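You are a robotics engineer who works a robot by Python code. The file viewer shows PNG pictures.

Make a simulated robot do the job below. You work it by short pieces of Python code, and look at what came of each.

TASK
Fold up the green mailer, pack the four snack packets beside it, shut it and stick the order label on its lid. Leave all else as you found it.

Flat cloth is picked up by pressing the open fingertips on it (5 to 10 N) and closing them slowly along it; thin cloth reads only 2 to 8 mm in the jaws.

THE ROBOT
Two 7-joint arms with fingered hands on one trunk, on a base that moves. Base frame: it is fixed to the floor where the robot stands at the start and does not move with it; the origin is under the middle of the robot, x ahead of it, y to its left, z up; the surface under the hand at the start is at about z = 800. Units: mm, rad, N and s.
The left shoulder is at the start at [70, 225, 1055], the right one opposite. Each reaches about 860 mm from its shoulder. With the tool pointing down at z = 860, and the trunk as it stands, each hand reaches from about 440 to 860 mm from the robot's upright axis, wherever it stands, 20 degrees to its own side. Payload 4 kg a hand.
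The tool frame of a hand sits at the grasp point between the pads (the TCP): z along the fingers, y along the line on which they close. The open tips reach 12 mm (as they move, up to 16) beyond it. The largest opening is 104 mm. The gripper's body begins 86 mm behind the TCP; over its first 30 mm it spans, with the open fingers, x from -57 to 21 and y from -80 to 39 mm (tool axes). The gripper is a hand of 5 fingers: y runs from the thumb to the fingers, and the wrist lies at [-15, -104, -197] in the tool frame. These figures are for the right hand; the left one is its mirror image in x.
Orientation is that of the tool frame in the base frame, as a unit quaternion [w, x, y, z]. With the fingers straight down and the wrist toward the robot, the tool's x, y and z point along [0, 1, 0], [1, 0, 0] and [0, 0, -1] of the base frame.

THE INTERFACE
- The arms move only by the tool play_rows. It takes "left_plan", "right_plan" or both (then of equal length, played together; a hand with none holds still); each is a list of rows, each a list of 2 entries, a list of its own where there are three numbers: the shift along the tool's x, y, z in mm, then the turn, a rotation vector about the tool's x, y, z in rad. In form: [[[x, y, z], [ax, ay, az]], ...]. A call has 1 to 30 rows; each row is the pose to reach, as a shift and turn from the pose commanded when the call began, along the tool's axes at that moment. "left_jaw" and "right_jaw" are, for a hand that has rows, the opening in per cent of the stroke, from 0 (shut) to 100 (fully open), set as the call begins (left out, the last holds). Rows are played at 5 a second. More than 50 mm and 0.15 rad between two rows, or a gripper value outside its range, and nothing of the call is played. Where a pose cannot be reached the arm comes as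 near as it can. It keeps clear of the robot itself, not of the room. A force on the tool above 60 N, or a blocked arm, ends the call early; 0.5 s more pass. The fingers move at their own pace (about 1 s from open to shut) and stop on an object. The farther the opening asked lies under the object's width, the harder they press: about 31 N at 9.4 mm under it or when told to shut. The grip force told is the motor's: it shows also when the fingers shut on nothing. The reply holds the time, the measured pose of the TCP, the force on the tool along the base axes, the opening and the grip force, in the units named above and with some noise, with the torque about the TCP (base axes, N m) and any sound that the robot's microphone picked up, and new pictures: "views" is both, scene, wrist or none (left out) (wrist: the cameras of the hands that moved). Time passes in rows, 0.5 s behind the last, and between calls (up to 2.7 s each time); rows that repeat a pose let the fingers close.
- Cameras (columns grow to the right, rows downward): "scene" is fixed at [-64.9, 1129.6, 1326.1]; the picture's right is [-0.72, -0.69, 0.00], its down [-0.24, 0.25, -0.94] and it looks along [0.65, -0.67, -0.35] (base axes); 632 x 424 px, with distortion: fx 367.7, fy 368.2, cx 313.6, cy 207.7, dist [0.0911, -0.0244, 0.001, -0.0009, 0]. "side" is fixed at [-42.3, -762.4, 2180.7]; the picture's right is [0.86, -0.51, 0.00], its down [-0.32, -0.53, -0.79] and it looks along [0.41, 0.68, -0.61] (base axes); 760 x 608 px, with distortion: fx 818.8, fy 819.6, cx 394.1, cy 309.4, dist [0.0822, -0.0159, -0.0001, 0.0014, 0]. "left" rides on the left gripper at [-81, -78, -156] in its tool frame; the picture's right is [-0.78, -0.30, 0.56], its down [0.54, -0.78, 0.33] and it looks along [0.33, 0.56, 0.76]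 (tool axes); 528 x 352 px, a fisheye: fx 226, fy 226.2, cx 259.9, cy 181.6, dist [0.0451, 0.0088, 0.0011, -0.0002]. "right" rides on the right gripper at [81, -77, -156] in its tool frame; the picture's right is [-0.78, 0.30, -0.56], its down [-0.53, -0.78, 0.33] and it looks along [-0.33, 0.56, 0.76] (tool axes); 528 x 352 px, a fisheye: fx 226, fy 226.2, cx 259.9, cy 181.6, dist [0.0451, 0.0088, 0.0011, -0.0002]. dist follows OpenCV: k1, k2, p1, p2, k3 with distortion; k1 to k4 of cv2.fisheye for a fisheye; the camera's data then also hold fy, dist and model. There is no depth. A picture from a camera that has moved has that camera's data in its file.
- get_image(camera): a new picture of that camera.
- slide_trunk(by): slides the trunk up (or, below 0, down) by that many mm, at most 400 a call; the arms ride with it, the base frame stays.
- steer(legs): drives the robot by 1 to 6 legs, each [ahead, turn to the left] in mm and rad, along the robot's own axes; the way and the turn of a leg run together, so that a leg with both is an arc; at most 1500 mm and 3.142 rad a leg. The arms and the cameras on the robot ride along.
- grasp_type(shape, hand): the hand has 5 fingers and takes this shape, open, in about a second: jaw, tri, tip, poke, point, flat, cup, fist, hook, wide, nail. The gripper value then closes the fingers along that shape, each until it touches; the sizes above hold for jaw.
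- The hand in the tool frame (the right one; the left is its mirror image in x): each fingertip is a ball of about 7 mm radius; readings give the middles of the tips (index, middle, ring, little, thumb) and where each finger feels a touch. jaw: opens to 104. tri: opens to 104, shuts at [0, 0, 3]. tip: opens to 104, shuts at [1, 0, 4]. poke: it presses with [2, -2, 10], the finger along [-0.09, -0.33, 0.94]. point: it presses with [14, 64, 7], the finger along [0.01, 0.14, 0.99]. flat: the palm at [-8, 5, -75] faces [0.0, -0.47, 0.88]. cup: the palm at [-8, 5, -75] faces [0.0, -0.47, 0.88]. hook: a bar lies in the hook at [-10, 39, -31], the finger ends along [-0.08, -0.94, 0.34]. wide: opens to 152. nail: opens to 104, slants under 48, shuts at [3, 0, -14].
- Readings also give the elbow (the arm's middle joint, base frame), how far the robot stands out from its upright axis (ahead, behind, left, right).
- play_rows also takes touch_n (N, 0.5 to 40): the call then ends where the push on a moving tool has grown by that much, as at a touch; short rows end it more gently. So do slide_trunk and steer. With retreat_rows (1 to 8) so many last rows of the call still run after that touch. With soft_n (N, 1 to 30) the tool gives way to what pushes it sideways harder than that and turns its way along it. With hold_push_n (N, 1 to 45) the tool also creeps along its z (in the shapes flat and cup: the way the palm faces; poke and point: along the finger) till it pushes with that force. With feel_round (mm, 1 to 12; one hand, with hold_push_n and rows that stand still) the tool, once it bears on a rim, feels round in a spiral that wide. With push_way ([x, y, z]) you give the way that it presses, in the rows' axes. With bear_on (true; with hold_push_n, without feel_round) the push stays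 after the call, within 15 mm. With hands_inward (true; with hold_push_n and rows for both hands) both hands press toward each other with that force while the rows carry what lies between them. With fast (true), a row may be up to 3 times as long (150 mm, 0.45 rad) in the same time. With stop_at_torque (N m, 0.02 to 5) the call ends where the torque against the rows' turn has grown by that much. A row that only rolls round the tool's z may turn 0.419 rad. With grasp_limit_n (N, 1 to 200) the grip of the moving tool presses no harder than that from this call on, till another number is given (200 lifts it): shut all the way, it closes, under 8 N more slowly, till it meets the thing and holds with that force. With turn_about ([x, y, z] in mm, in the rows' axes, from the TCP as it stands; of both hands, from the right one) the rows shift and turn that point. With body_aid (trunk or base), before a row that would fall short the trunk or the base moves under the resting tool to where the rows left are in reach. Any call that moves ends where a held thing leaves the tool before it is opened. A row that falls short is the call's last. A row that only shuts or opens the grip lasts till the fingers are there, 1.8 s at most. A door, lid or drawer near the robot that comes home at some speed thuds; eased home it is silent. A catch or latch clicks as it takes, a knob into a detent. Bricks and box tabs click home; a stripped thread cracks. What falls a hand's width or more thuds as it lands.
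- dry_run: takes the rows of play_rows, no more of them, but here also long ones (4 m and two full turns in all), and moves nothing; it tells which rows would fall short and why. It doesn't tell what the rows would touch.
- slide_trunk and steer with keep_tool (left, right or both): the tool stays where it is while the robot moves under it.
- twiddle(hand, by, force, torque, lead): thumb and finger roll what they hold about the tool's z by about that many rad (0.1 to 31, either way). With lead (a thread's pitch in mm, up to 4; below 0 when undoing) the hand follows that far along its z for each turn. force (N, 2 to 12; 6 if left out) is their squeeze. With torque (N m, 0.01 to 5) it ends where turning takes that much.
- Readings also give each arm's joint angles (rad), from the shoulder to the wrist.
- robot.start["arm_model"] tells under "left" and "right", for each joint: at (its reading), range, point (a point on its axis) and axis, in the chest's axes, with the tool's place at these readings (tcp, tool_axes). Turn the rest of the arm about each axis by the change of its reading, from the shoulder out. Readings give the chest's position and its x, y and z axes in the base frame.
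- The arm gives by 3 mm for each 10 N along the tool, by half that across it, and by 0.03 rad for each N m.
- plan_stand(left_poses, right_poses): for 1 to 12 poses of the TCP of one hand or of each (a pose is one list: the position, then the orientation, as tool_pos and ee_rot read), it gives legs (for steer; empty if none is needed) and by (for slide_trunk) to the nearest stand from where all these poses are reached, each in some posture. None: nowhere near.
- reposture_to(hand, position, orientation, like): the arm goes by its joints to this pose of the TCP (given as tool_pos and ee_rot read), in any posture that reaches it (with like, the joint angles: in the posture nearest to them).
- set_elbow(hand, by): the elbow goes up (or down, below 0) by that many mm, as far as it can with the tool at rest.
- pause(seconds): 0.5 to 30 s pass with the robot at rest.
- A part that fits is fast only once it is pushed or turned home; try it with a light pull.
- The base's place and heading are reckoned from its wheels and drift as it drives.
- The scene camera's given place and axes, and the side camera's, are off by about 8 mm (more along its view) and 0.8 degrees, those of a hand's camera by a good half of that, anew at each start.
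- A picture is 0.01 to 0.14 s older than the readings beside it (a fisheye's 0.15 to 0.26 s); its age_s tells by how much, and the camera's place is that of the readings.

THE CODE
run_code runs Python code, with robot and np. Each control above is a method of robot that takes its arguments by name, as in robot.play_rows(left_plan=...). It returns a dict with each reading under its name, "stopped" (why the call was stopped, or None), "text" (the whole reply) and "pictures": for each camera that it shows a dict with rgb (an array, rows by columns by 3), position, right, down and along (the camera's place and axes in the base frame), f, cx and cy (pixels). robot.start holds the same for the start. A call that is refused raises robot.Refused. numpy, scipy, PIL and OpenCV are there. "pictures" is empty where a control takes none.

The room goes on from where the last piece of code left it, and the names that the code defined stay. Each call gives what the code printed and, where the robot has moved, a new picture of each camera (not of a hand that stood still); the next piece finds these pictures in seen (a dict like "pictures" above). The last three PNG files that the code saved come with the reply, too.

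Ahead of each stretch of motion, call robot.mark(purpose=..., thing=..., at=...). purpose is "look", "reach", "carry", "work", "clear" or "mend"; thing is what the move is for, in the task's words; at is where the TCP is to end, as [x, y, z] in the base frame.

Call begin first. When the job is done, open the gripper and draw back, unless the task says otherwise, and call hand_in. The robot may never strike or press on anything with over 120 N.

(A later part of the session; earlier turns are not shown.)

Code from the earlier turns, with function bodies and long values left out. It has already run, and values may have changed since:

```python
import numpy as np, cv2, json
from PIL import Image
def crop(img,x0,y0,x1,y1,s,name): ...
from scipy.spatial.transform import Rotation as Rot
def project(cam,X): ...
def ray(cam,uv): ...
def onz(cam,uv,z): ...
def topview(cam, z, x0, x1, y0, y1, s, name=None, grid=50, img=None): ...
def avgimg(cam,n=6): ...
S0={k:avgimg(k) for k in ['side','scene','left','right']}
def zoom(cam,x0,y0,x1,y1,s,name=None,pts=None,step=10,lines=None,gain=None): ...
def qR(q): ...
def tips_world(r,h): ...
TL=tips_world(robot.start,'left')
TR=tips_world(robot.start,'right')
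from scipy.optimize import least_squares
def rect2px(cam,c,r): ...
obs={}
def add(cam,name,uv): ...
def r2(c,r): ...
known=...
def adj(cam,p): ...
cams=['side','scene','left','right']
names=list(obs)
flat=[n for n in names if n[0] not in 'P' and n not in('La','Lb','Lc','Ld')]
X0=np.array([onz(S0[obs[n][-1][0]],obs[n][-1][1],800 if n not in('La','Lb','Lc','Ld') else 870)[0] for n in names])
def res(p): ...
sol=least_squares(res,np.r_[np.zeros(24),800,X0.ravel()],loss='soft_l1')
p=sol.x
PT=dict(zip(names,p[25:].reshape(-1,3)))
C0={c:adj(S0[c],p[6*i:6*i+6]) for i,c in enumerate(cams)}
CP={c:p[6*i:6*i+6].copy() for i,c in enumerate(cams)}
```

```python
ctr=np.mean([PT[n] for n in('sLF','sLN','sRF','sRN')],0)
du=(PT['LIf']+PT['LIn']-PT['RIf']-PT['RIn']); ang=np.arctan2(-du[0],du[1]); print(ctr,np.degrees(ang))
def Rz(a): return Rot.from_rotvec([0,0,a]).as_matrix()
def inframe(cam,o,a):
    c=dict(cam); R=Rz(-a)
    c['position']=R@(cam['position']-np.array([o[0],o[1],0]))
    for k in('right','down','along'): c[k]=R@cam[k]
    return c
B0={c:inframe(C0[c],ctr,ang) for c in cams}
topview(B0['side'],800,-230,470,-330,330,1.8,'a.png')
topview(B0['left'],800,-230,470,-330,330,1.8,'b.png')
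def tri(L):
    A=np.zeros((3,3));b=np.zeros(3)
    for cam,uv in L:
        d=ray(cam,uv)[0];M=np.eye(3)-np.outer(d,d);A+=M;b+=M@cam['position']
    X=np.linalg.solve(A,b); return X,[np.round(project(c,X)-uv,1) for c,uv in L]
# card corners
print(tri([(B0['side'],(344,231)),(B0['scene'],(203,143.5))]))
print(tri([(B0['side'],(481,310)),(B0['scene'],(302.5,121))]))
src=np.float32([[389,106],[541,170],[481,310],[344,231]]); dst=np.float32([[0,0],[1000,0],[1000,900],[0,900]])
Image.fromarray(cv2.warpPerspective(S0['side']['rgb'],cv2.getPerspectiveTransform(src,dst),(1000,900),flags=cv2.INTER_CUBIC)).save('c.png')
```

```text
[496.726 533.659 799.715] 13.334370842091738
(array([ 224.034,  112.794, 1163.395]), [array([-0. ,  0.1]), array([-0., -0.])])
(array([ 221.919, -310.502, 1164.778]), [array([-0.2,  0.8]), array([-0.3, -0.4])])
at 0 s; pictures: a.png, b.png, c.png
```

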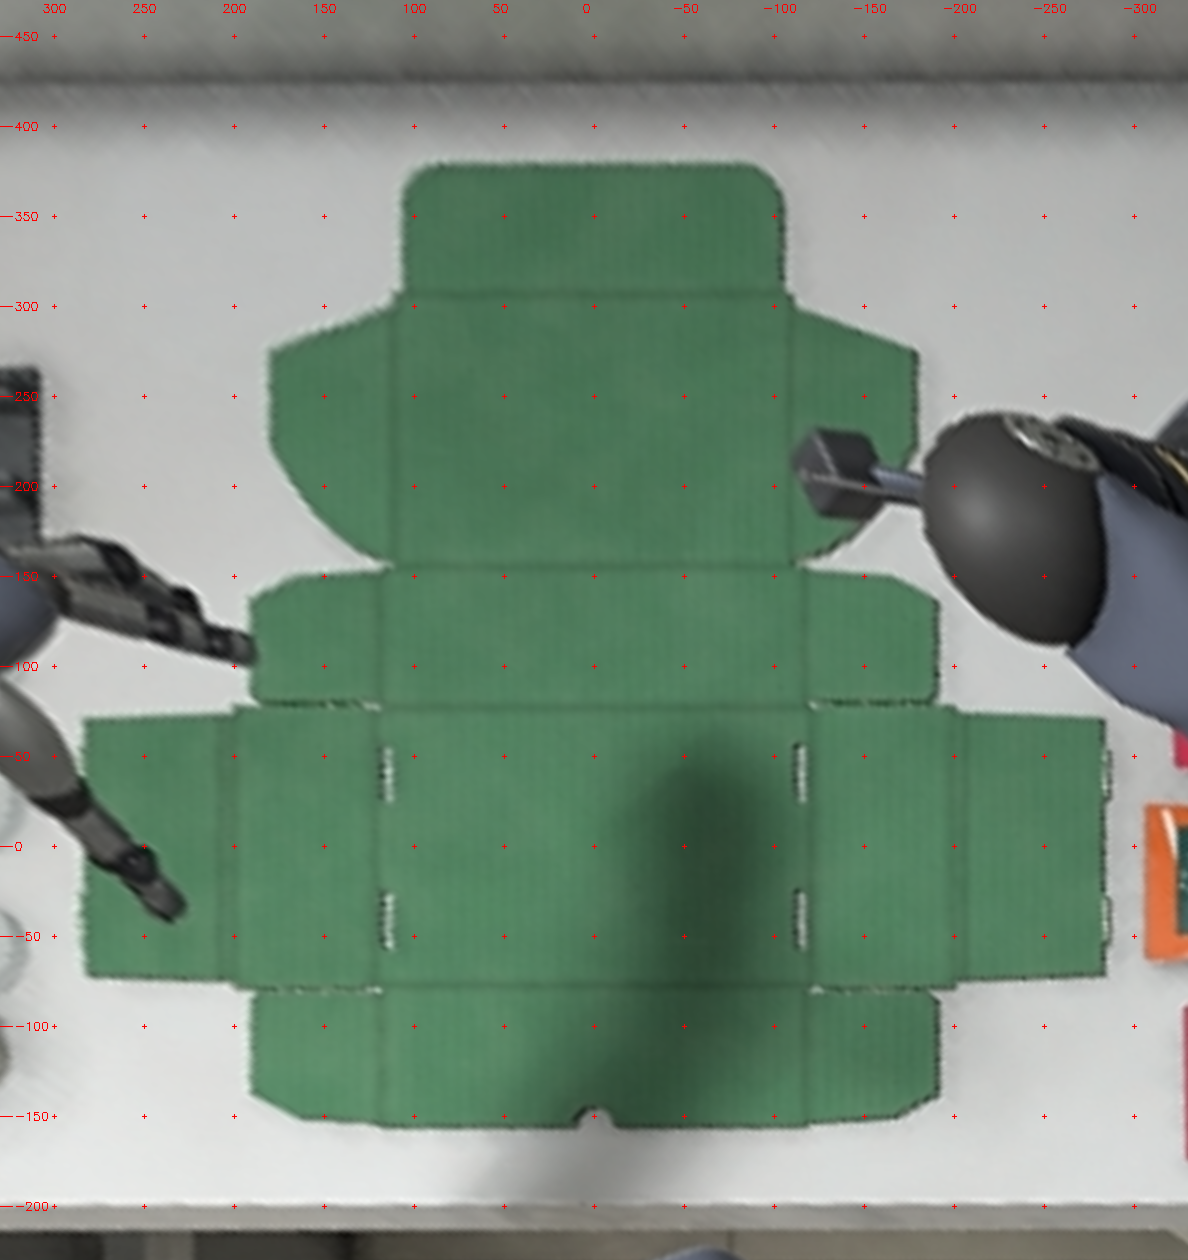

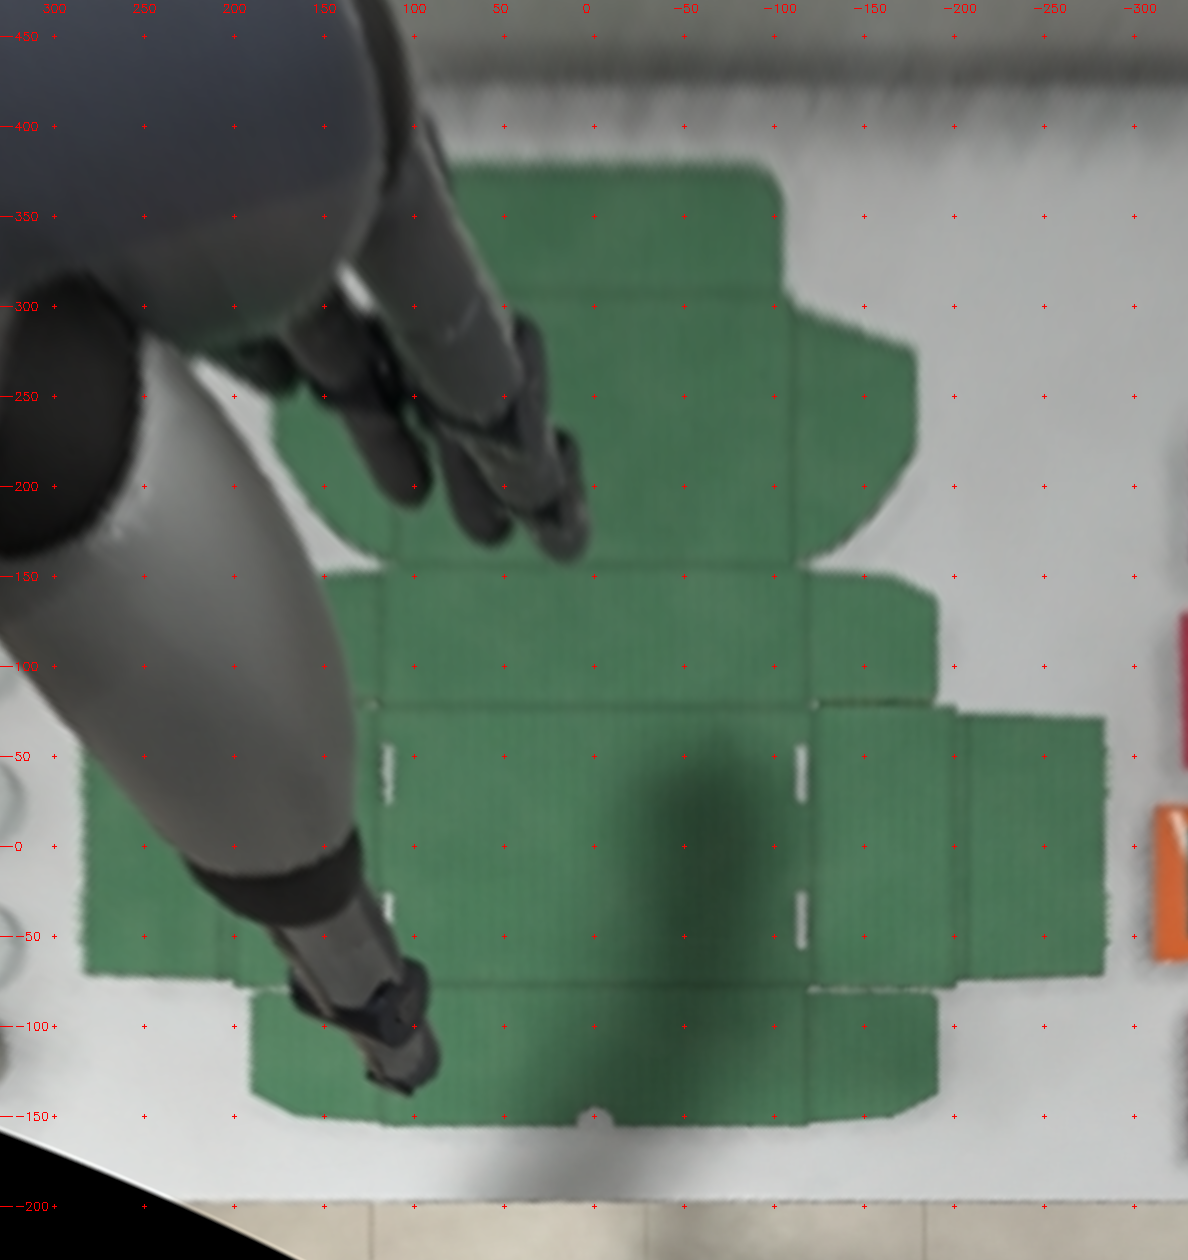

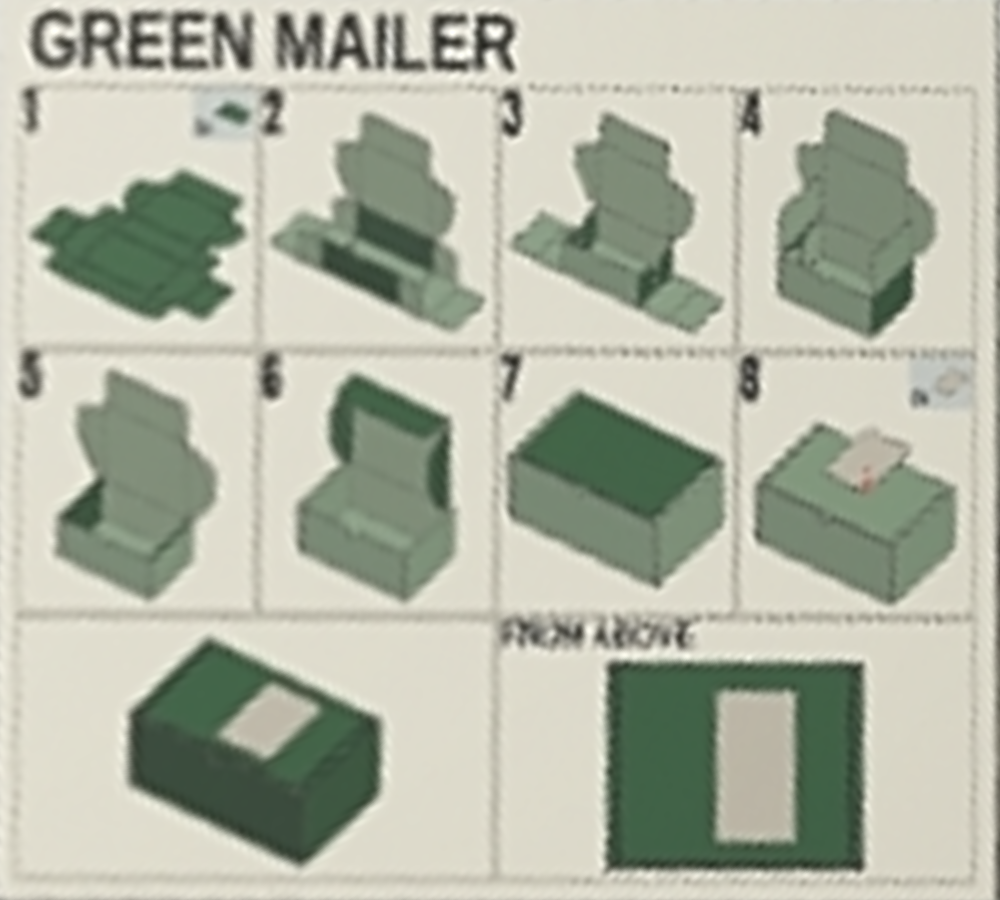

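```python
AM=robot.start['arm_model']
def rotm(a,t):
    a=np.asarray(a,float);a=a/np.linalg.norm(a);K=np.array([[0,-a[2],a[1]],[a[2],0,-a[0]],[-a[1],a[0],0]])
    return np.eye(3)+np.sin(t)*K+(1-np.cos(t))*K@K
def fk(h,q):
    m=AM[h];R=np.eye(3);t=np.zeros(3);pts=[];axs=[]
    for i in range(7):
        p=np.array(m['point'][i]);pts.append(R@p+t);axs.append(R@np.array(m['axis'][i]))
        Ri=rotm(m['axis'][i],q[i]-m['at'][i]); t=R@(p-Ri@p)+t; R=R@Ri
    return R@np.array(m['tcp'])+t, R@np.array(m['tool_axes']).T, np.array(pts),np.array(axs)
def ik(h,p,Rt,q0,it=120,center=0.03):
    q=np.array(q0,float);rg=np.array(AM[h]['range']);mid=rg.mean(1);half=(rg[:,1]-rg[:,0])/2
    for k in range(it):
        x,R,pts,axs=fk(h,q)
        e=np.r_[(p-x)/300,Rot.from_matrix(Rt@R.T).as_rotvec()]
        J=np.vstack([np.cross(axs,x-pts).T/300,axs.T])
        Jp=J.T@np.linalg.inv(J@J.T+1e-3*np.eye(6))
        dq=Jp@e
        if k<it-15: dq+=(np.eye(7)-Jp@J)@(-center*5*((q-mid)/half)**5/half)
        n=np.abs(dq).max()
        if n>0.2: dq*=0.2/n
        q=np.clip(q+dq,rg[:,0],rg[:,1])
    x,R,pts,axs=fk(h,q)
    return q,np.linalg.norm(p-x)+300*np.linalg.norm(Rot.from_matrix(Rt@R.T).as_rotvec()),np.min(np.minimum(q-rg[:,0],rg[:,1]-q)),pts
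RD=np.array([[0,1,0],[1,0,0],[0,0,-1.]])
def ori(yaw=0,pitch=0,roll=0):
    # yaw about vertical (deg); pitch>0: tool z leans toward +y(tool) (wrist lower); roll about tool y
    return Rz(np.radians(yaw))@RD@rotm([1,0,0],-np.radians(pitch))@rotm([0,1,0],np.radians(roll))
print(ori(0,20,0))
qs={'right':robot.start['right_joint angles'],'left':robot.start['left_joint angles']}
tests=[('front',[-135,-30,795],ori(0,7)),('front up',[0,-30,860],ori(0,7)),('lidflap',[240,-165,795],ori(90,7)),('lidflap45',[190,-150,795],ori(50,7)),('side',[0,-265,795],ori(90,7)),('sideup',[0,-60,950],ori(90,7)),('sidein',[0,-118,820],ori(90,0)),('hold',[0,-30,810],ori(90,0)),('p1',[-135,-410,805],ori(0)),('p4',[195,-410,805],ori(0)),('inbox',[0,0,820],ori(0)),('lidtop',[100,-150,1050],ori(60,30))]
for D in (560,620):
  for tz in (1055,1150,1250):
    print('D',D,'chest',tz)
    for n,pp,R in tests:
        q,e,m,pts=ik('right',np.array(pp)+[D,0,-tz],R,qs['right'])
        print('   %-9s err %5.1f marg %.2f'%(n,e,m),q.round(2),'elbow',(pts[3]+[-D,0,tz]).round())
```

```text
[[ 0.     0.94   0.342]
 [ 1.     0.     0.   ]
 [ 0.     0.342 -0.94 ]]
D 560 chest 1055
   front     err   0.0 marg 0.22 [ 1.77  0.32 -2.04  2.29 -2.4   1.51 -1.01] elbow [-176. -313. 1109.]
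   front up  err   0.0 marg 0.61 [ 1.76  0.42 -1.82  1.9  -2.25  1.33 -1.51] elbow [-186. -343. 1108.]
   lidflap   err 656.1 marg 0.02 [ 1.37  0.21 -0.91  0.29 -1.39  1.45 -2.98] elbow [-168. -279. 1003.]
   lidflap45 err 338.6 marg 0.00 [ 1.33  0.27 -1.01  0.5  -1.56  1.03 -3.  ] elbow [-174. -296.  988.]
   side      err 489.8 marg 0.00 [ 0.98  0.61 -0.55  1.08 -1.55  1.68 -3.  ] elbow [-251. -406.  916.]
   sideup    err 283.5 marg 0.00 [ 1.24  0.36 -0.7   1.35 -1.55  1.63 -3.  ] elbow [-189. -330.  969.]
   sidein    err 347.6 marg 0.00 [ 1.12  0.52 -0.89  1.36 -1.56  1.48 -3.  ] elbow [-220. -375.  937.]
   hold      err 307.7 marg 0.00 [ 1.19  0.39 -1.07  1.33 -1.56  1.33 -3.  ] elbow [-197. -333.  948.]
   p1        err   0.0 marg 0.31 [ 1.01  1.72 -1.25  2.21 -2.07  0.8  -2.42] elbow [-512. -554. 1076.]
   p4        err  36.9 marg 0.00 [ 1.48  0.66 -1.56  0.68 -1.6   0.84 -3.  ] elbow [-219. -412. 1029.]
   inbox     err   0.0 marg 0.70 [ 1.68  0.32 -1.82  1.75 -2.17  1.29 -1.56] elbow [-172. -310. 1087.]
   lidtop    err 232.5 marg 0.00 [ 1.26  0.54 -0.5   1.28 -1.56  1.29 -3.  ] elbow [-211. -387.  982.]
D 560 chest 1150
   front     err   0.0 marg 0.18 [ 1.5   0.3  -2.14  2.16 -2.68  1.51 -0.99] elbow [-172. -308. 1116.]
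   front up  err   0.0 marg 0.38 [ 1.55  0.4  -1.89  1.84 -2.48  1.28 -1.43] elbow [-179. -336. 1139.]
   lidflap   err 735.6 marg 0.00 [ 1.33  0.1  -0.95  0.03 -1.35  1.42 -3.  ] elbow [-167. -242. 1081.]
   lidflap45 err 450.0 marg 0.00 [ 1.26  0.13 -0.91  0.16 -1.49  0.92 -3.  ] elbow [-173. -254. 1062.]
   side      err 574.1 marg 0.00 [ 0.95  0.54 -0.66  0.81 -1.55  1.55 -3.  ] elbow [-245. -384.  995.]
   sideup    err 322.7 marg 0.00 [ 1.11  0.42 -0.81  1.37 -1.56  1.46 -3.  ] elbow [-209. -346. 1026.]
   sidein    err 399.1 marg 0.00 [ 1.02  0.5  -1.    1.24 -1.56  1.31 -3.  ] elbow [-231. -369. 1005.]
   hold      err 357.4 marg 0.00 [ 1.09  0.36 -1.17  1.21 -1.57  1.18 -3.  ] elbow [-207. -325. 1012.]
   p1        err   0.0 marg 0.41 [ 0.87  1.6  -1.4   2.1  -2.43  0.62 -2.17] elbow [-481. -556. 1147.]
   p4        err  90.9 marg 0.00 [ 1.29  0.55 -1.45  0.46 -1.58  0.71 -3.  ] elbow [-208. -379. 1073.]
   inbox     err   0.0 marg 0.49 [ 1.48  0.29 -1.88  1.67 -2.38  1.22 -1.5 ] elbow [-170. -302. 1116.]
   lidtop    err 271.7 marg 0.00 [ 1.05  0.56 -0.49  1.33 -1.56  1.19 -3.  ] elbow [-234. -392. 1023.]
D 560 chest 1250
   front     err   1.1 marg 0.00 [ 1.32  0.23 -2.28  1.93 -2.86  1.41 -0.9 ] elbow [-179. -286. 1156.]
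   front up  err   0.0 marg 0.17 [ 1.35  0.35 -1.96  1.69 -2.69  1.19 -1.35] elbow [-183. -321. 1175.]
   lidflap   err 799.6 marg 0.00 [ 1.2   0.09 -0.95  0.03 -1.31  1.35 -3.  ] elbow [-179. -239. 1141.]
   lidflap45 err 471.5 marg 0.00 [ 1.07  0.16 -0.91  0.28 -1.47  0.78 -3.  ] elbow [-197. -263. 1102.]
   side      err 729.6 marg 0.00 [ 1.06  0.33 -0.82  0.13 -1.41  1.42 -3.  ] elbow [-208. -320. 1107.]
   sideup    err 379.4 marg 0.00 [ 1.    0.42 -0.91  1.27 -1.56  1.3  -3.  ] elbow [-224. -345. 1095.]
   sidein    err 480.1 marg 0.00 [ 0.94  0.39 -1.04  0.96 -1.56  1.19 -3.  ] elbow [-232. -335. 1075.]
   hold      err 442.4 marg 0.00 [ 0.98  0.24 -1.17  0.91 -1.57  1.08 -3.  ] elbow [-215. -286. 1077.]
   p1        err   0.0 marg 0.09 [ 0.47  1.42 -1.22  1.9  -2.78  0.51 -1.95] elbow [-453. -548. 1191.]
   p4        err 215.2 marg 0.00 [ 1.14  0.35 -1.24  0.09 -1.48  0.57 -3.  ] elbow [-200. -319. 1123.]
   inbox     err   0.0 marg 0.30 [ 1.29  0.24 -1.93  1.49 -2.56  1.11 -1.45] elbow [-180. -284. 1152.]
   lidtop    err 336.7 marg 0.00 [ 0.88  0.52 -0.46  1.27 -1.57  1.1  -3.  ] elbow [-255. -382. 1078.]
D 620 chest 1055
   front     err   0.0 marg 0.39 [ 1.68  0.4  -1.95  2.12 -2.43  1.43 -1.23] elbow [-240. -336. 1083.]
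   front up  err   0.0 marg 0.63 [ 1.72  0.38 -1.79  1.67 -2.23  1.23 -1.67] elbow [-239. -330. 1096.]
   lidflap   err 742.7 marg 0.00 [ 1.45  0.1  -0.91  0.03 -1.37  1.48 -3.  ] elbow [-221. -244. 1026.]
   lidflap45 err 422.0 marg 0.00 [ 1.41  0.1  -0.98  0.13 -1.48  1.   -3.  ] elbow [-223. -243. 1014.]
   side      err 641.1 marg 0.00 [ 1.38  0.34 -0.85  0.17 -1.47  1.64 -3.  ] elbow [-237. -320. 1009.]
   sideup    err 366.7 marg 0.00 [ 1.4   0.24 -0.76  0.92 -1.55  1.62 -3.  ] elbow [-229. -290. 1014.]
   sidein    err 426.4 marg 0.00 [ 1.26  0.34 -0.92  0.91 -1.56  1.5  -3.  ] elbow [-245. -320.  969.]
   hold      err 393.9 marg 0.00 [ 1.28  0.2  -1.02  0.87 -1.56  1.39 -3.  ] elbow [-234. -273.  972.]
   p1        err   0.0 marg 0.49 [ 1.15  1.53 -1.31  2.03 -2.04  0.89 -2.48] elbow [-518. -554. 1046.]
   p4        err 174.7 marg 0.00 [ 1.46  0.35 -1.36  0.1  -1.55  0.85 -3.  ] elbow [-235. -319. 1024.]
   inbox     err   0.0 marg 0.67 [ 1.65  0.27 -1.79  1.51 -2.13  1.21 -1.74] elbow [-227. -294. 1075.]
   lidtop    err 318.1 marg 0.00 [ 1.43  0.39 -0.54  0.82 -1.56  1.3  -3.  ] elbow [-242. -341. 1029.]
D 620 chest 1150
   front     err   0.0 marg 0.19 [ 1.45  0.37 -2.03  2.   -2.67  1.39 -1.19] elbow [-239. -328. 1104.]
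   front up  err   0.0 marg 0.43 [ 1.53  0.36 -1.85  1.61 -2.43  1.16 -1.58] elbow [-235. -322. 1133.]
   lidflap   err 790.2 marg 0.00 [ 1.33  0.1  -0.92  0.03 -1.34  1.41 -3.  ] elbow [-227. -241. 1082.]
   lidflap45 err 469.6 marg 0.00 [ 1.27  0.1  -0.93  0.14 -1.46  0.88 -3.  ] elbow [-232. -243. 1062.]
   side      err 667.4 marg 0.00 [ 1.22  0.35 -0.84  0.21 -1.44  1.53 -3.  ] elbow [-250. -324. 1054.]
   sideup    err 402.2 marg 0.00 [ 1.25  0.26 -0.83  0.93 -1.56  1.49 -3.  ] elbow [-239. -296. 1062.]
   sidein    err 494.7 marg 0.00 [ 1.17  0.27 -0.97  0.7  -1.56  1.38 -3.  ] elbow [-248. -296. 1036.]
   hold      err 466.3 marg 0.00 [ 1.19  0.11 -1.05  0.63 -1.56  1.27 -3.  ] elbow [-240. -244. 1038.]
   p1        err   0.0 marg 0.57 [ 0.98  1.45 -1.42  1.93 -2.29  0.68 -2.32] elbow [-498. -550. 1119.]
   p4        err 192.4 marg 0.09 [ 1.29  0.41 -1.37  0.26 -1.56  0.68 -2.91] elbow [-251. -338. 1068.]
   inbox     err   0.0 marg 0.55 [ 1.47  0.24 -1.84  1.43 -2.31  1.11 -1.67] elbow [-227. -284. 1111.]
   lidtop    err 351.5 marg 0.00 [ 1.24  0.4  -0.5   0.89 -1.56  1.22 -3.  ] elbow [-254. -346. 1065.]
D 620 chest 1250
   front     err   0.0 marg 0.00 [ 1.26  0.3  -2.12  1.78 -2.86  1.28 -1.11] elbow [-249. -308. 1143.]
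   front up  err   0.0 marg 0.25 [ 1.35  0.3  -1.91  1.46 -2.62  1.05 -1.49] elbow [-239. -304. 1173.]
   lidflap   err 851.2 marg 0.00 [ 1.2   0.09 -0.9   0.05 -1.31  1.33 -3.  ] elbow [-238. -239. 1141.]
   lidflap45 err 543.6 marg 0.00 [ 1.12  0.08 -0.88  0.13 -1.43  0.78 -3.  ] elbow [-248. -235. 1117.]
   side      err 733.9 marg 0.00 [ 1.11  0.3  -0.86  0.08 -1.36  1.41 -3.  ] elbow [-258. -307. 1120.]
   sideup    err 471.0 marg 0.00 [ 1.16  0.21 -0.88  0.75 -1.56  1.37 -3.  ] elbow [-247. -279. 1131.]
   sidein    err 630.5 marg 0.00 [ 1.17  0.07 -0.99  0.14 -1.46  1.25 -3.  ] elbow [-242. -230. 1131.]
   hold      err 582.1 marg 0.00 [ 1.14 -0.04 -1.04  0.21 -1.47  1.15 -3.  ] elbow [-247. -194. 1121.]
   p1        err   0.0 marg 0.31 [ 0.72  1.29 -1.35  1.73 -2.56  0.53 -2.15] elbow [-475. -537. 1170.]
   p4        err 211.8 marg 0.11 [ 1.13  0.42 -1.37  0.3  -1.57  0.5  -2.89] elbow [-269. -341. 1121.]
   inbox     err   0.0 marg 0.40 [ 1.28  0.17 -1.89  1.24 -2.46  0.98 -1.62] elbow [-237. -262. 1151.]
   lidtop    err 423.6 marg 0.00 [ 1.1   0.36 -0.45  0.78 -1.56  1.16 -3.  ] elbow [-263. -333. 1125.]
at 0 s; pictures: none, as the robot has not moved
```

```python
Mx=np.diag([1,-1,1.]);Tx=np.diag([-1,1,1.])
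def mir(p,R): return Mx@np.array(p,float), Mx@R@Tx
# mirror convention
ql=np.array(qs['left']);xl,Rl,_,_=fk('left',ql)
import itertools
for s in itertools.product([1,-1],repeat=7):
    x,R,_,_=fk('right',ql*np.array(s))
    pm,Rm=mir(xl,Rl)
    if np.linalg.norm(x-pm)<20 and np.abs(R-Rm).max()<.1: print('mirror',s)
rng=np.random.default_rng(0)
def bestik(h,p,R,sg,n=8):
    best=None;rg=np.array(AM[h]['range'])
    for i in range(n):
        q0=np.array([rng.uniform(0.2,1.6),rng.uniform(0.2,1.4),rng.uniform(-1.8,0),1.5,rng.uniform(-2.4,2.4),sg*1.2,rng.uniform(-2.4,2.4)])
        q,e,m,pts=ik(h,p,R,q0,it=70)
        if np.sign(q[5])!=sg: continue
        sc=m-e
        if best is None or sc>best[0]: best=(sc,q,e,m,pts)
    return best
for D,tz in ((560,1055),(560,1150)):
    print('D',D,'chest',tz)
    for n,pp,R in tests:
      for sg in (1,-1):
        b=bestik('right',np.array(pp)+[D,0,-tz],R,sg,6)
        if b: print('   %-9s %2d err %5.1f marg %.2f'%(n,sg,b[2],b[3]),b[1].round(2),'elbow',(b[4][3]+[-D,0,tz]).round())
```

```text
mirror (1, 1, 1, 1, 1, 1, 1)
D 560 chest 1055
   front      1 err 452.0 marg 0.00 [-0.04 -0.2  -0.6   2.51 -2.86  1.73  3.  ] elbow [-486. -149.  733.]
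   front     -1 err   0.0 marg 0.22 [ 1.32  0.44 -1.64  2.29  0.54 -1.78  1.77] elbow [-193. -348.  978.]
   front up   1 err   0.0 marg 0.51 [ 1.56  0.45 -1.6   1.9  -2.35  1.47 -1.64] elbow [-184. -350. 1053.]
   front up  -1 err   0.0 marg 0.61 [ 1.69  0.44 -1.75  1.9   0.86 -1.38  1.59] elbow [-185. -347. 1089.]
   lidflap    1 err 117.1 marg 0.20 [ 1.42  0.19 -1.1   0.23 -1.27  1.46  1.53] elbow [-165. -270. 1014.]
   lidflap   -1 err 117.5 marg 0.00 [ 1.46  0.11 -1.32  0.03  2.11 -1.48 -1.71] elbow [-162. -241. 1023.]
   lidflap45  1 err   0.0 marg 0.66 [ 1.53  0.38 -1.83  0.7  -0.81  0.77  2.28] elbow [-177. -329. 1037.]
   lidflap45 -1 err   0.0 marg 0.66 [ 1.22  0.31 -0.84  0.7   1.38 -1.08 -0.75] elbow [-186. -311.  958.]
   side       1 err   0.0 marg 0.82 [ 1.51  0.93 -1.71  1.28 -0.77  1.19  1.68] elbow [-278. -478. 1038.]
   side      -1 err   0.0 marg 0.67 [ 1.22  0.91 -1.24  1.28  2.1  -1.33 -1.34] elbow [-284. -475.  987.]
   sideup     1 err   0.0 marg 0.69 [ 1.68  0.61 -1.5   1.42 -0.95  1.16  2.31] elbow [-210. -397. 1088.]
   sideup    -1 err   0.0 marg 0.76 [ 1.61  0.6  -1.39  1.42  2.11 -1.21 -0.8 ] elbow [-207. -396. 1070.]
   sidein     1 err   0.0 marg 0.67 [ 1.7   0.66 -1.9   1.45 -0.86  0.95  2.08] elbow [-220. -414. 1084.]
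   sidein    -1 err   0.0 marg 0.66 [ 1.19  0.63 -1.08  1.45  1.72 -1.35 -0.87] elbow [-230. -405.  961.]
   hold       1 err   0.0 marg 0.69 [ 1.53  0.5  -1.65  1.4  -1.13  0.98  2.31] elbow [-191. -365. 1040.]
   hold      -1 err   0.0 marg 0.90 [ 1.46  0.5  -1.55  1.4   1.93 -1.04 -0.8 ] elbow [-192. -365. 1023.]
   p1         1 err   0.0 marg 0.31 [-0.55  1.25  0.54  2.21 -2.11  1.13 -2.65] elbow [-525. -541.  964.]
   p1        -1 err   0.0 marg 0.31 [ 0.92  1.72 -1.17  2.21  1.07 -0.79  0.73] elbow [-511. -554. 1080.]
   p4         1 err   8.6 marg 0.00 [ 1.74  0.56 -2.43  0.68 -0.78  0.6   3.  ] elbow [-206. -390. 1089.]
   p4        -1 err   0.0 marg 0.65 [ 1.2   0.54 -0.63  0.68  0.85 -1.09 -0.09] elbow [-215. -386.  965.]
   inbox      1 err   0.0 marg 0.59 [ 1.53  0.34 -1.63  1.75 -2.27  1.42 -1.66] elbow [-173. -317. 1039.]
   inbox     -1 err   0.0 marg 0.28 [ 1.06  0.24 -1.08  1.75  0.48 -1.73  1.11] elbow [-203. -287.  904.]
   lidtop     1 err   0.0 marg 0.68 [ 1.84  0.82 -1.66  1.32 -0.67  0.77  2.32] elbow [-258. -453. 1118.]
   lidtop    -1 err   0.0 marg 0.88 [ 1.34  0.68 -0.77  1.32  1.78 -1.12 -0.55] elbow [-228. -421. 1008.]
D 560 chest 1150
   front      1 err   0.0 marg 0.15 [ 1.44  0.34 -2.08  2.16 -2.71  1.54 -1.06] elbow [-177. -319. 1098.]
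   front     -1 err   0.0 marg 0.35 [ 0.12  0.13 -0.79  2.16 -0.36 -1.6   0.71] elbow [-435. -253.  825.]
   front up   1 err   0.0 marg 0.27 [ 1.33  0.44 -1.63  1.84 -2.59  1.4  -1.61] elbow [-192. -347. 1077.]
   front up  -1 err   0.0 marg 0.57 [ 1.26  0.44 -1.54  1.84  0.51 -1.44  1.47] elbow [-198. -347. 1056.]
   lidflap    1 err 133.3 marg 0.03 [ 1.31  0.1  -0.93  0.06 -1.44  1.38  1.36] elbow [-168. -243. 1077.]
   lidflap   -1 err 133.9 marg 0.00 [ 1.33  0.09 -0.84  0.03  1.61 -1.39 -1.77] elbow [-167. -240. 1083.]
   lidflap45  1 err   0.0 marg 0.39 [ 1.19  0.23 -1.03  0.42 -1.49  0.89  2.13] elbow [-184. -283. 1039.]
   lidflap45 -1 err   0.0 marg 0.39 [ 1.11  0.14 -0.42  0.42  1.08 -1.02 -1.04] elbow [-188. -262. 1020.]
   side       1 err   0.0 marg 0.89 [ 1.27  0.86 -1.63  1.15 -0.81  1.12  1.54] elbow [-270. -462. 1081.]
   side      -1 err   0.0 marg 0.74 [ 1.03  0.83 -1.17  1.15  2.03 -1.27 -1.49] elbow [-284. -456. 1034.]
   sideup     1 err   0.0 marg 0.77 [ 1.5   0.62 -1.52  1.44 -1.05  1.04  2.23] elbow [-211. -401. 1133.]
   sideup    -1 err   0.0 marg 0.82 [ 1.46  0.62 -1.45  1.44  2.04 -1.08 -0.89] elbow [-211. -400. 1121.]
   sidein     1 err   0.0 marg 0.84 [ 1.11  0.62 -1.23  1.36 -1.41  1.16  2.13] elbow [-238. -403. 1031.]
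   sidein    -1 err   0.0 marg 0.96 [ 1.26  0.65 -1.48  1.36  1.9  -1.04 -1.05] elbow [-228. -409. 1067.]
   hold       1 err   0.0 marg 0.81 [ 1.38  0.45 -1.72  1.31 -1.14  0.85  2.19] elbow [-191. -352. 1091.]
   hold      -1 err   0.0 marg 0.85 [ 1.16  0.44 -1.34  1.31  1.68 -1.07 -0.88] elbow [-208. -349. 1031.]
   p1         1 err   0.0 marg 0.41 [ 0.85  1.6  -1.38  2.1  -2.43  0.62 -2.17] elbow [-481. -556. 1147.]
   p1        -1 err   0.0 marg 0.41 [ 0.81  1.6  -1.35  2.1   0.71 -0.62  0.97] elbow [-481. -556. 1147.]
   p4         1 err   0.0 marg 0.13 [ 1.1   0.41 -0.35  0.47 -2.49  0.92  2.87] elbow [-210. -350. 1027.]
   p4        -1 err   0.0 marg 0.44 [ 1.1   0.42 -0.41  0.47  0.7  -0.91 -0.26] elbow [-210. -353. 1028.]
   inbox      1 err   0.0 marg 0.50 [ 1.51  0.29 -1.9   1.67 -2.36  1.21 -1.48] elbow [-169. -300. 1123.]
   inbox     -1 err   0.0 marg 0.63 [ 1.25  0.33 -1.58  1.67  0.61 -1.38  1.45] elbow [-188. -313. 1048.]
   lidtop     1 err   0.0 marg 0.76 [ 1.57  0.85 -1.51  1.39 -0.78  0.68  2.24] elbow [-258. -461. 1151.]
   lidtop    -1 err   0.0 marg 0.97 [ 1.1   0.68 -0.69  1.39  1.73 -1.04 -0.65] elbow [-247. -423. 1044.]
at 0 s; pictures: none, as the robot has not moved
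```

```python
topview(C0['side'],0,-700,900,-300,2000,0.5,'a.png',grid=200)
print('cardboard box bottom corner',onz(C0['side'],[(30,525),(107,480)],0))
print('table left corner',onz(C0['side'],[(62,297)],800))
print('leg',onz(C0['scene'],[(427,312)],0))
print('crate',onz(C0['side'],[(30,320)],0))
print('bottom left thing',onz(C0['side'],[(70,562),(0,590)],300),onz(C0['side'],[(70,562),(0,590)],600),onz(C0['side'],[(70,562),(0,590)],900))
zoom(S0['side'],0,380,330,608,3,'b.png',step=20);
```

```text
cardboard box bottom corner [[-175.981 1300.627    0.   ]
 [  81.64  1359.352    0.   ]]
table left corner [[ 109.628 1306.946  800.   ]]
leg [[ 687.314 -617.796    0.   ]]
crate [[  45.563 2404.374    0.   ]]
bottom left thing [[ -93.235  837.612  300.   ]
 [-263.017  845.786  300.   ]] [[ -85.389  582.865  600.   ]
 [-228.116  589.737  600.   ]] [[ -77.543  328.119  900.   ]
 [-193.215  333.688  900.   ]]
at 0 s; pictures: a.png, b.png
```

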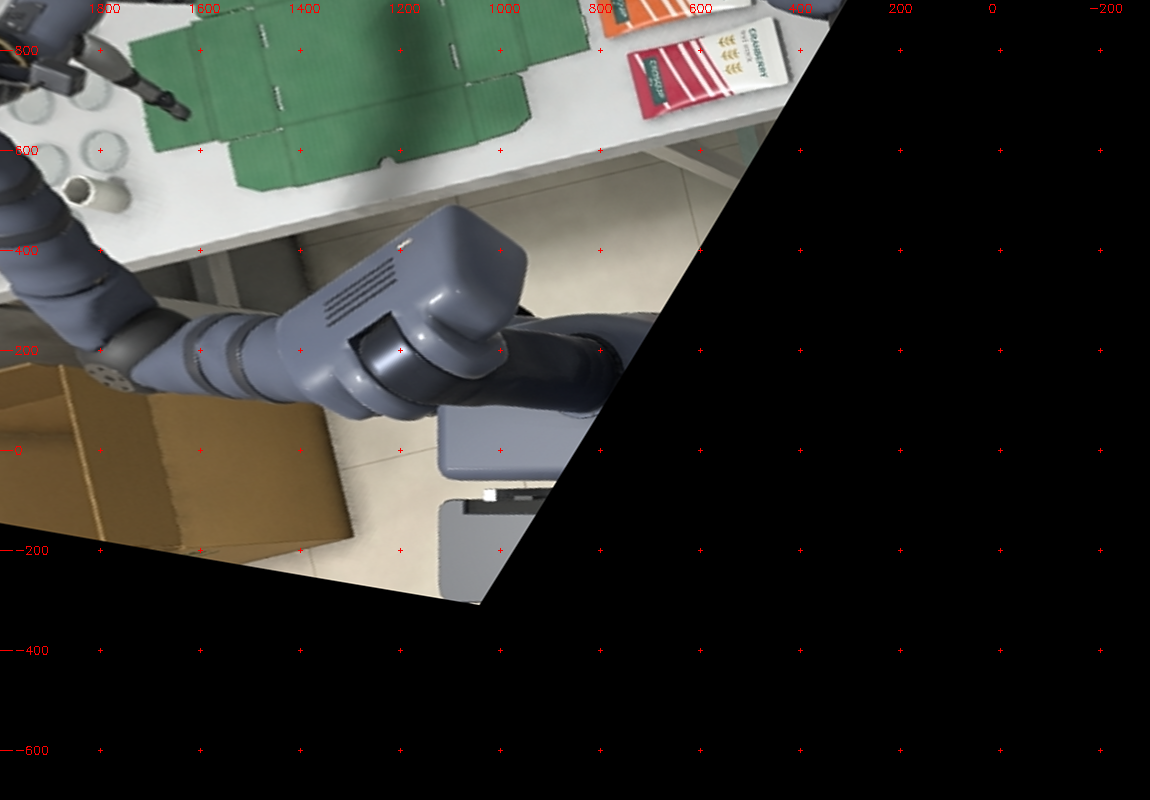

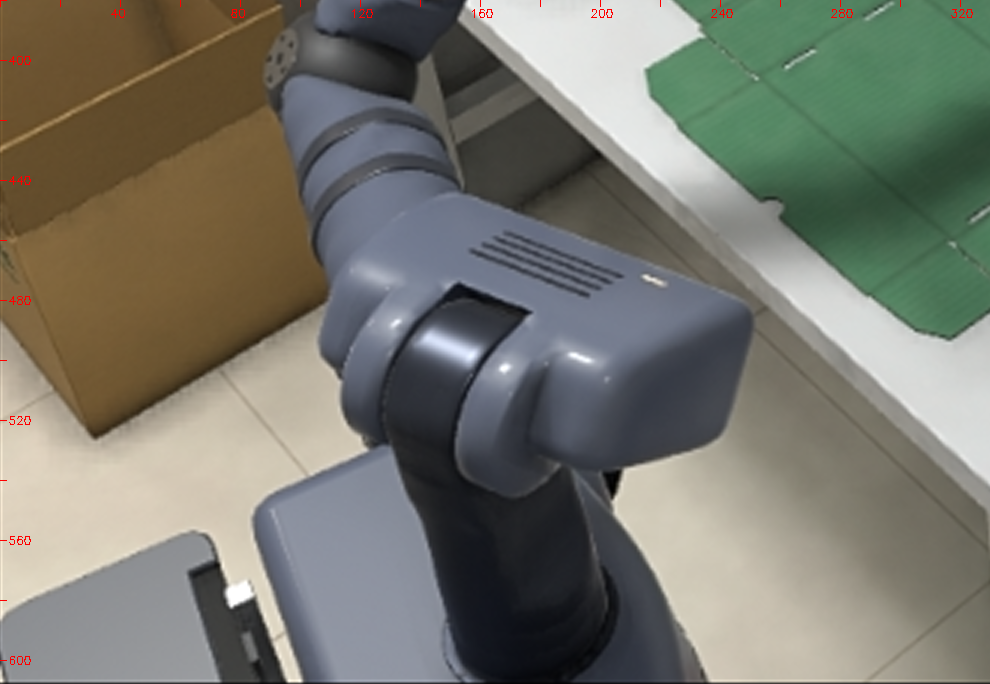

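```python
D=560.
tgt=ctr[:2]-D*np.array([np.cos(ang),np.sin(ang)])
x0,y0,h0=robot.start['robot x, y, heading']
dv=tgt-[x0,y0];hd=np.arctan2(dv[1],dv[0])
legs=[[0,float(hd-h0)],[float(np.linalg.norm(dv)),0],[0,float(ang-hd)]];print(legs)
robot.mark(purpose='reach',thing='green mailer',at=[float(ctr[0]),float(ctr[1]),1030.])
r=robot.steer(legs=legs);print(r['text'])
```

```text
[[0, 1.6790447577961976], [407.88015262568865, 0], [0, -1.4483160829197679]]
clock: 10.2
left_tool_pos: [198.0, 951.5, 1058.5]
left_ee_rot: [0.0, 0.611, 0.792, -0.001]
left_contact_force: [-0.3, 0.4, 0.2]
left_moment: [0.03, 0.03, -0.01]
left_width: 103.7
left_gripper_force: 0.0
left_shape: jaw
left_fingertips: [[-5.7, 57.5, 2.8], [11.0, 58.7, 4.5], [28.1, 60.5, 0.3], [43.6, 56.7, -19.0], [-0.2, -59.3, 2.0]]
left_joint angles: [0.108, 1.422, 0.742, 1.937, 1.522, -1.801, 0.271]
left_elbow: [-106.8, 951.3, 1020.1]
right_tool_pos: [514.4, 561.8, 1021.9]
right_ee_rot: [0.0, 0.611, 0.791, 0.0]
right_contact_force: [0.2, 0.6, 0.3]
right_moment: [0.04, 0.0, 0.02]
right_width: 103.7
right_gripper_force: 0.1
right_shape: jaw
right_fingertips: [[6.0, 57.9, 3.2], [-11.0, 58.9, 4.0], [-28.1, 59.3, 0.1], [-43.3, 57.3, -19.4], [-0.2, -59.1, 1.5]]
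right_joint angles: [1.751, 0.206, -1.3, 1.456, -2.044, 1.67, -1.977]
right_elbow: [394.3, 226.6, 1118.4]
trunk travel left (down, up): [-550.0, 390.0]
robot x, y, heading: [-52.8, 392.5, 0.26]
stands out: [669.0, 270.0, 617.0, 343.0]
chest position: [-55.0, 392.8, 1055.9]
chest axes: [[0.9672, 0.254, 0.0], [-0.254, 0.9672, -0.0006], [-0.0002, 0.0005, 1.0]]
at 10 s; pictures: scene, right, left, side
```

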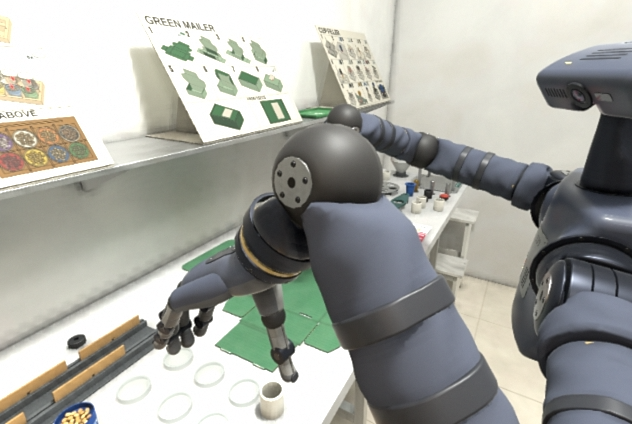

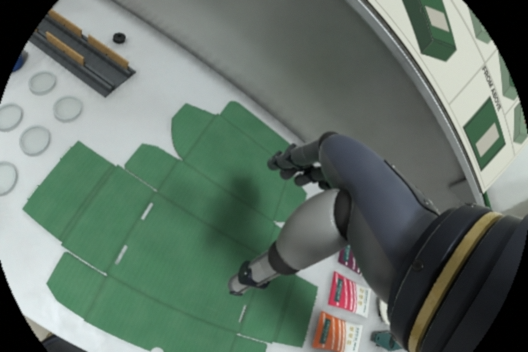

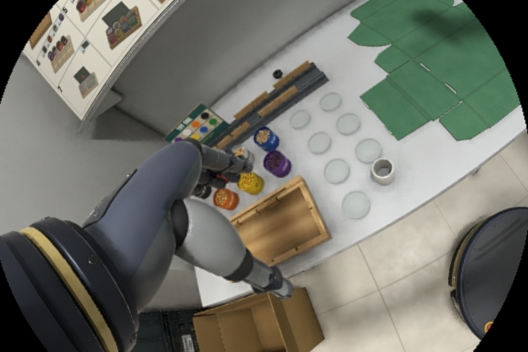

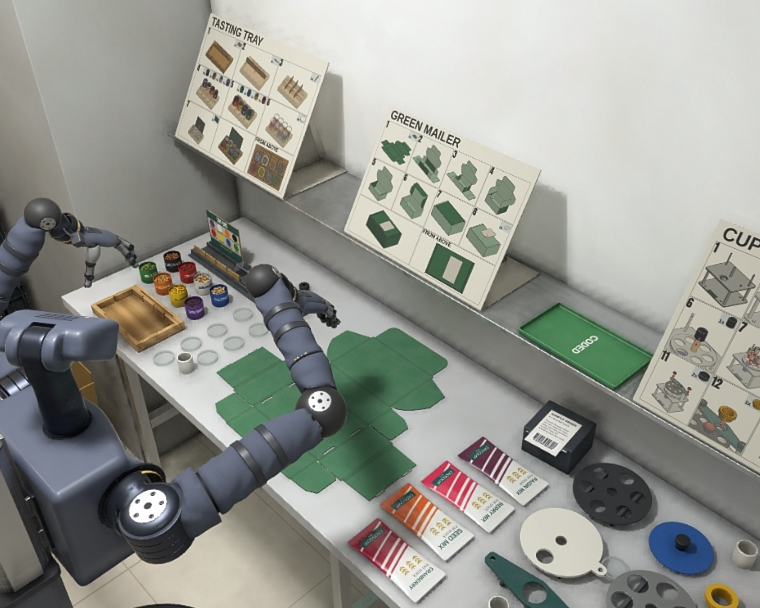

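```python
last=r
S1={k:avgimg(k,5) for k in cams}
g=robot.get_image(camera='right');print(g.keys())
# half outline (Y>0), in box frame, straight edges only: list of (p0,p1) with the board on the left of p0->p1 in XY
DIM0=dict(fx=156.,fy=118.5,ey=191.,ex1=153.,ex2=150.5,ey2=166.,ex3=138.,iy=283.5,ix0=74.,ix1=71.,ly=180.,lx0=225.,lx1=275.,lx2=299.,tx=380.,ty=106.)
def segs(d):
    S=[((-d['fx'],14),(-d['fx'],116)),((-d['ex1'],122),(-d['ex2'],d['ey2'])),((-d['ex2'],d['ey2']),(-d['ex3'],d['ey'])),((-d['ex3'],d['ey']),(-88,d['ey'])),
       ((-d['ix0'],208),(-d['ix1'],d['iy'])),((-d['ix1'],d['iy']),(-57,d['iy'])),((-24,d['iy']),(24,d['iy'])),((57,d['iy']),(d['ix1'],d['iy'])),((d['ix1'],d['iy']),(d['ix0'],208)),
       ((88,d['ey']),(d['ex3'],d['ey'])),((d['ex3'],d['ey']),(d['ex2'],d['ey2'])),((d['ex2'],d['ey2']),(d['ex2']+1.1,146)),
       ((d['lx0'],d['ly']),(d['lx1'],d['ly'])),((d['lx1'],d['ly']),(d['lx2'],113)),((312,d['ty']),(360,d['ty'])),((d['tx'],84),(d['tx'],0))]
    return S
def samples(d,ns=None):
    Pn=[];N=[];k=0;out=[]
    for i,(a,b) in enumerate(segs(d)):
        a=np.array(a,float);b=np.array(b,float);L=np.linalg.norm(b-a)
        n=max(1,int((L-8)/6)) if ns is None else ns[i]; out.append(n)
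        t=(b-a)/L;nn=np.array([-t[1],t[0]])
        for s in (np.linspace(4.5/L,1-4.5/L,n) if n>1 else [0.5]):
            for m in(1,-1):
                Pn.append((a+s*(b-a))*[1,m]);N.append(nn*[1,m])
    return np.array(Pn),np.array(N),out
SP,SN,NS=samples(DIM0)
from scipy.ndimage import map_coordinates
def find_edges(cam,P3,N3,w=4):
    img=cam['rgb'].astype(float);uv=project(cam,P3)
    T3=np.cross(N3,[0,0,1.]);t=project(cam,P3+T3)-uv;t/=np.linalg.norm(t,axis=1)[:,None]
    n=np.c_[-t[:,1],t[:,0]];n*=np.sign(((project(cam,P3+N3)-uv)*n).sum(1))[:,None]
    s=np.arange(-w-2,w+2.01,.25);out=[]
    for i in range(len(uv)):
        q=uv[i]+s[:,None]*n[i]
        if q.min()<3 or q[:,0].max()>img.shape[1]-4 or q[:,1].max()>img.shape[0]-4: continue
        pr=np.stack([map_coordinates(img[...,c],[q[:,1],q[:,0]],order=1) for c in range(3)],1)
        a=pr[:5].mean(0);b=pr[-5:].mean(0)
        if not(a[1]-a[0]>22 and a[1]-a[2]>12 and b.min()>120 and np.ptp(b)<22): continue
        L=pr[:,0];gr=np.gradient(L);j=np.argmax(gr);lo=max(j-5,0);hi=j+6
        ww=np.clip(gr[lo:hi]-.3*gr[j],0,None);sj=(ww*s[lo:hi]).sum()/ww.sum()
        if abs(sj)>w: continue
        out.append((i,uv[i]+sj*n[i],n[i]))
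    return out
def toolcam(cam,mp,h):
    # mp: correction in camera's own axes (pos 3, rot 3)
    A=np.array([cam['right'],cam['down'],cam['along']]).T
    return adj(cam,np.r_[A@mp[:3],A@mp[3:]])
def ownax(cam,p):
    A=np.array([cam['right'],cam['down'],cam['along']]);return np.r_[A@p[:3],A@p[3:]]
MP={c:ownax(S0[c],CP[c]) for c in cams}
F0=np.array([ctr[0],ctr[1],ang]);F1=F0.copy()
def camW(cam,c,F=None,mp=None):
    F=(F1 if c in('left','right') else F0) if F is None else F
    return inframe(toolcam(cam,MP[c] if mp is None else mp,c),F[:2],F[2])
topview(camW(S1['right'],'right'),800,-230,470,-330,330,1.3,'a.png')
topview(camW(S1['left'],'left'),800,-230,470,-130,530,1.3,'b.png');
```

```text
dict_keys(['stopped', 'text', 'taken', 'pictures'])
at 10 s; pictures: a.png, b.png
```

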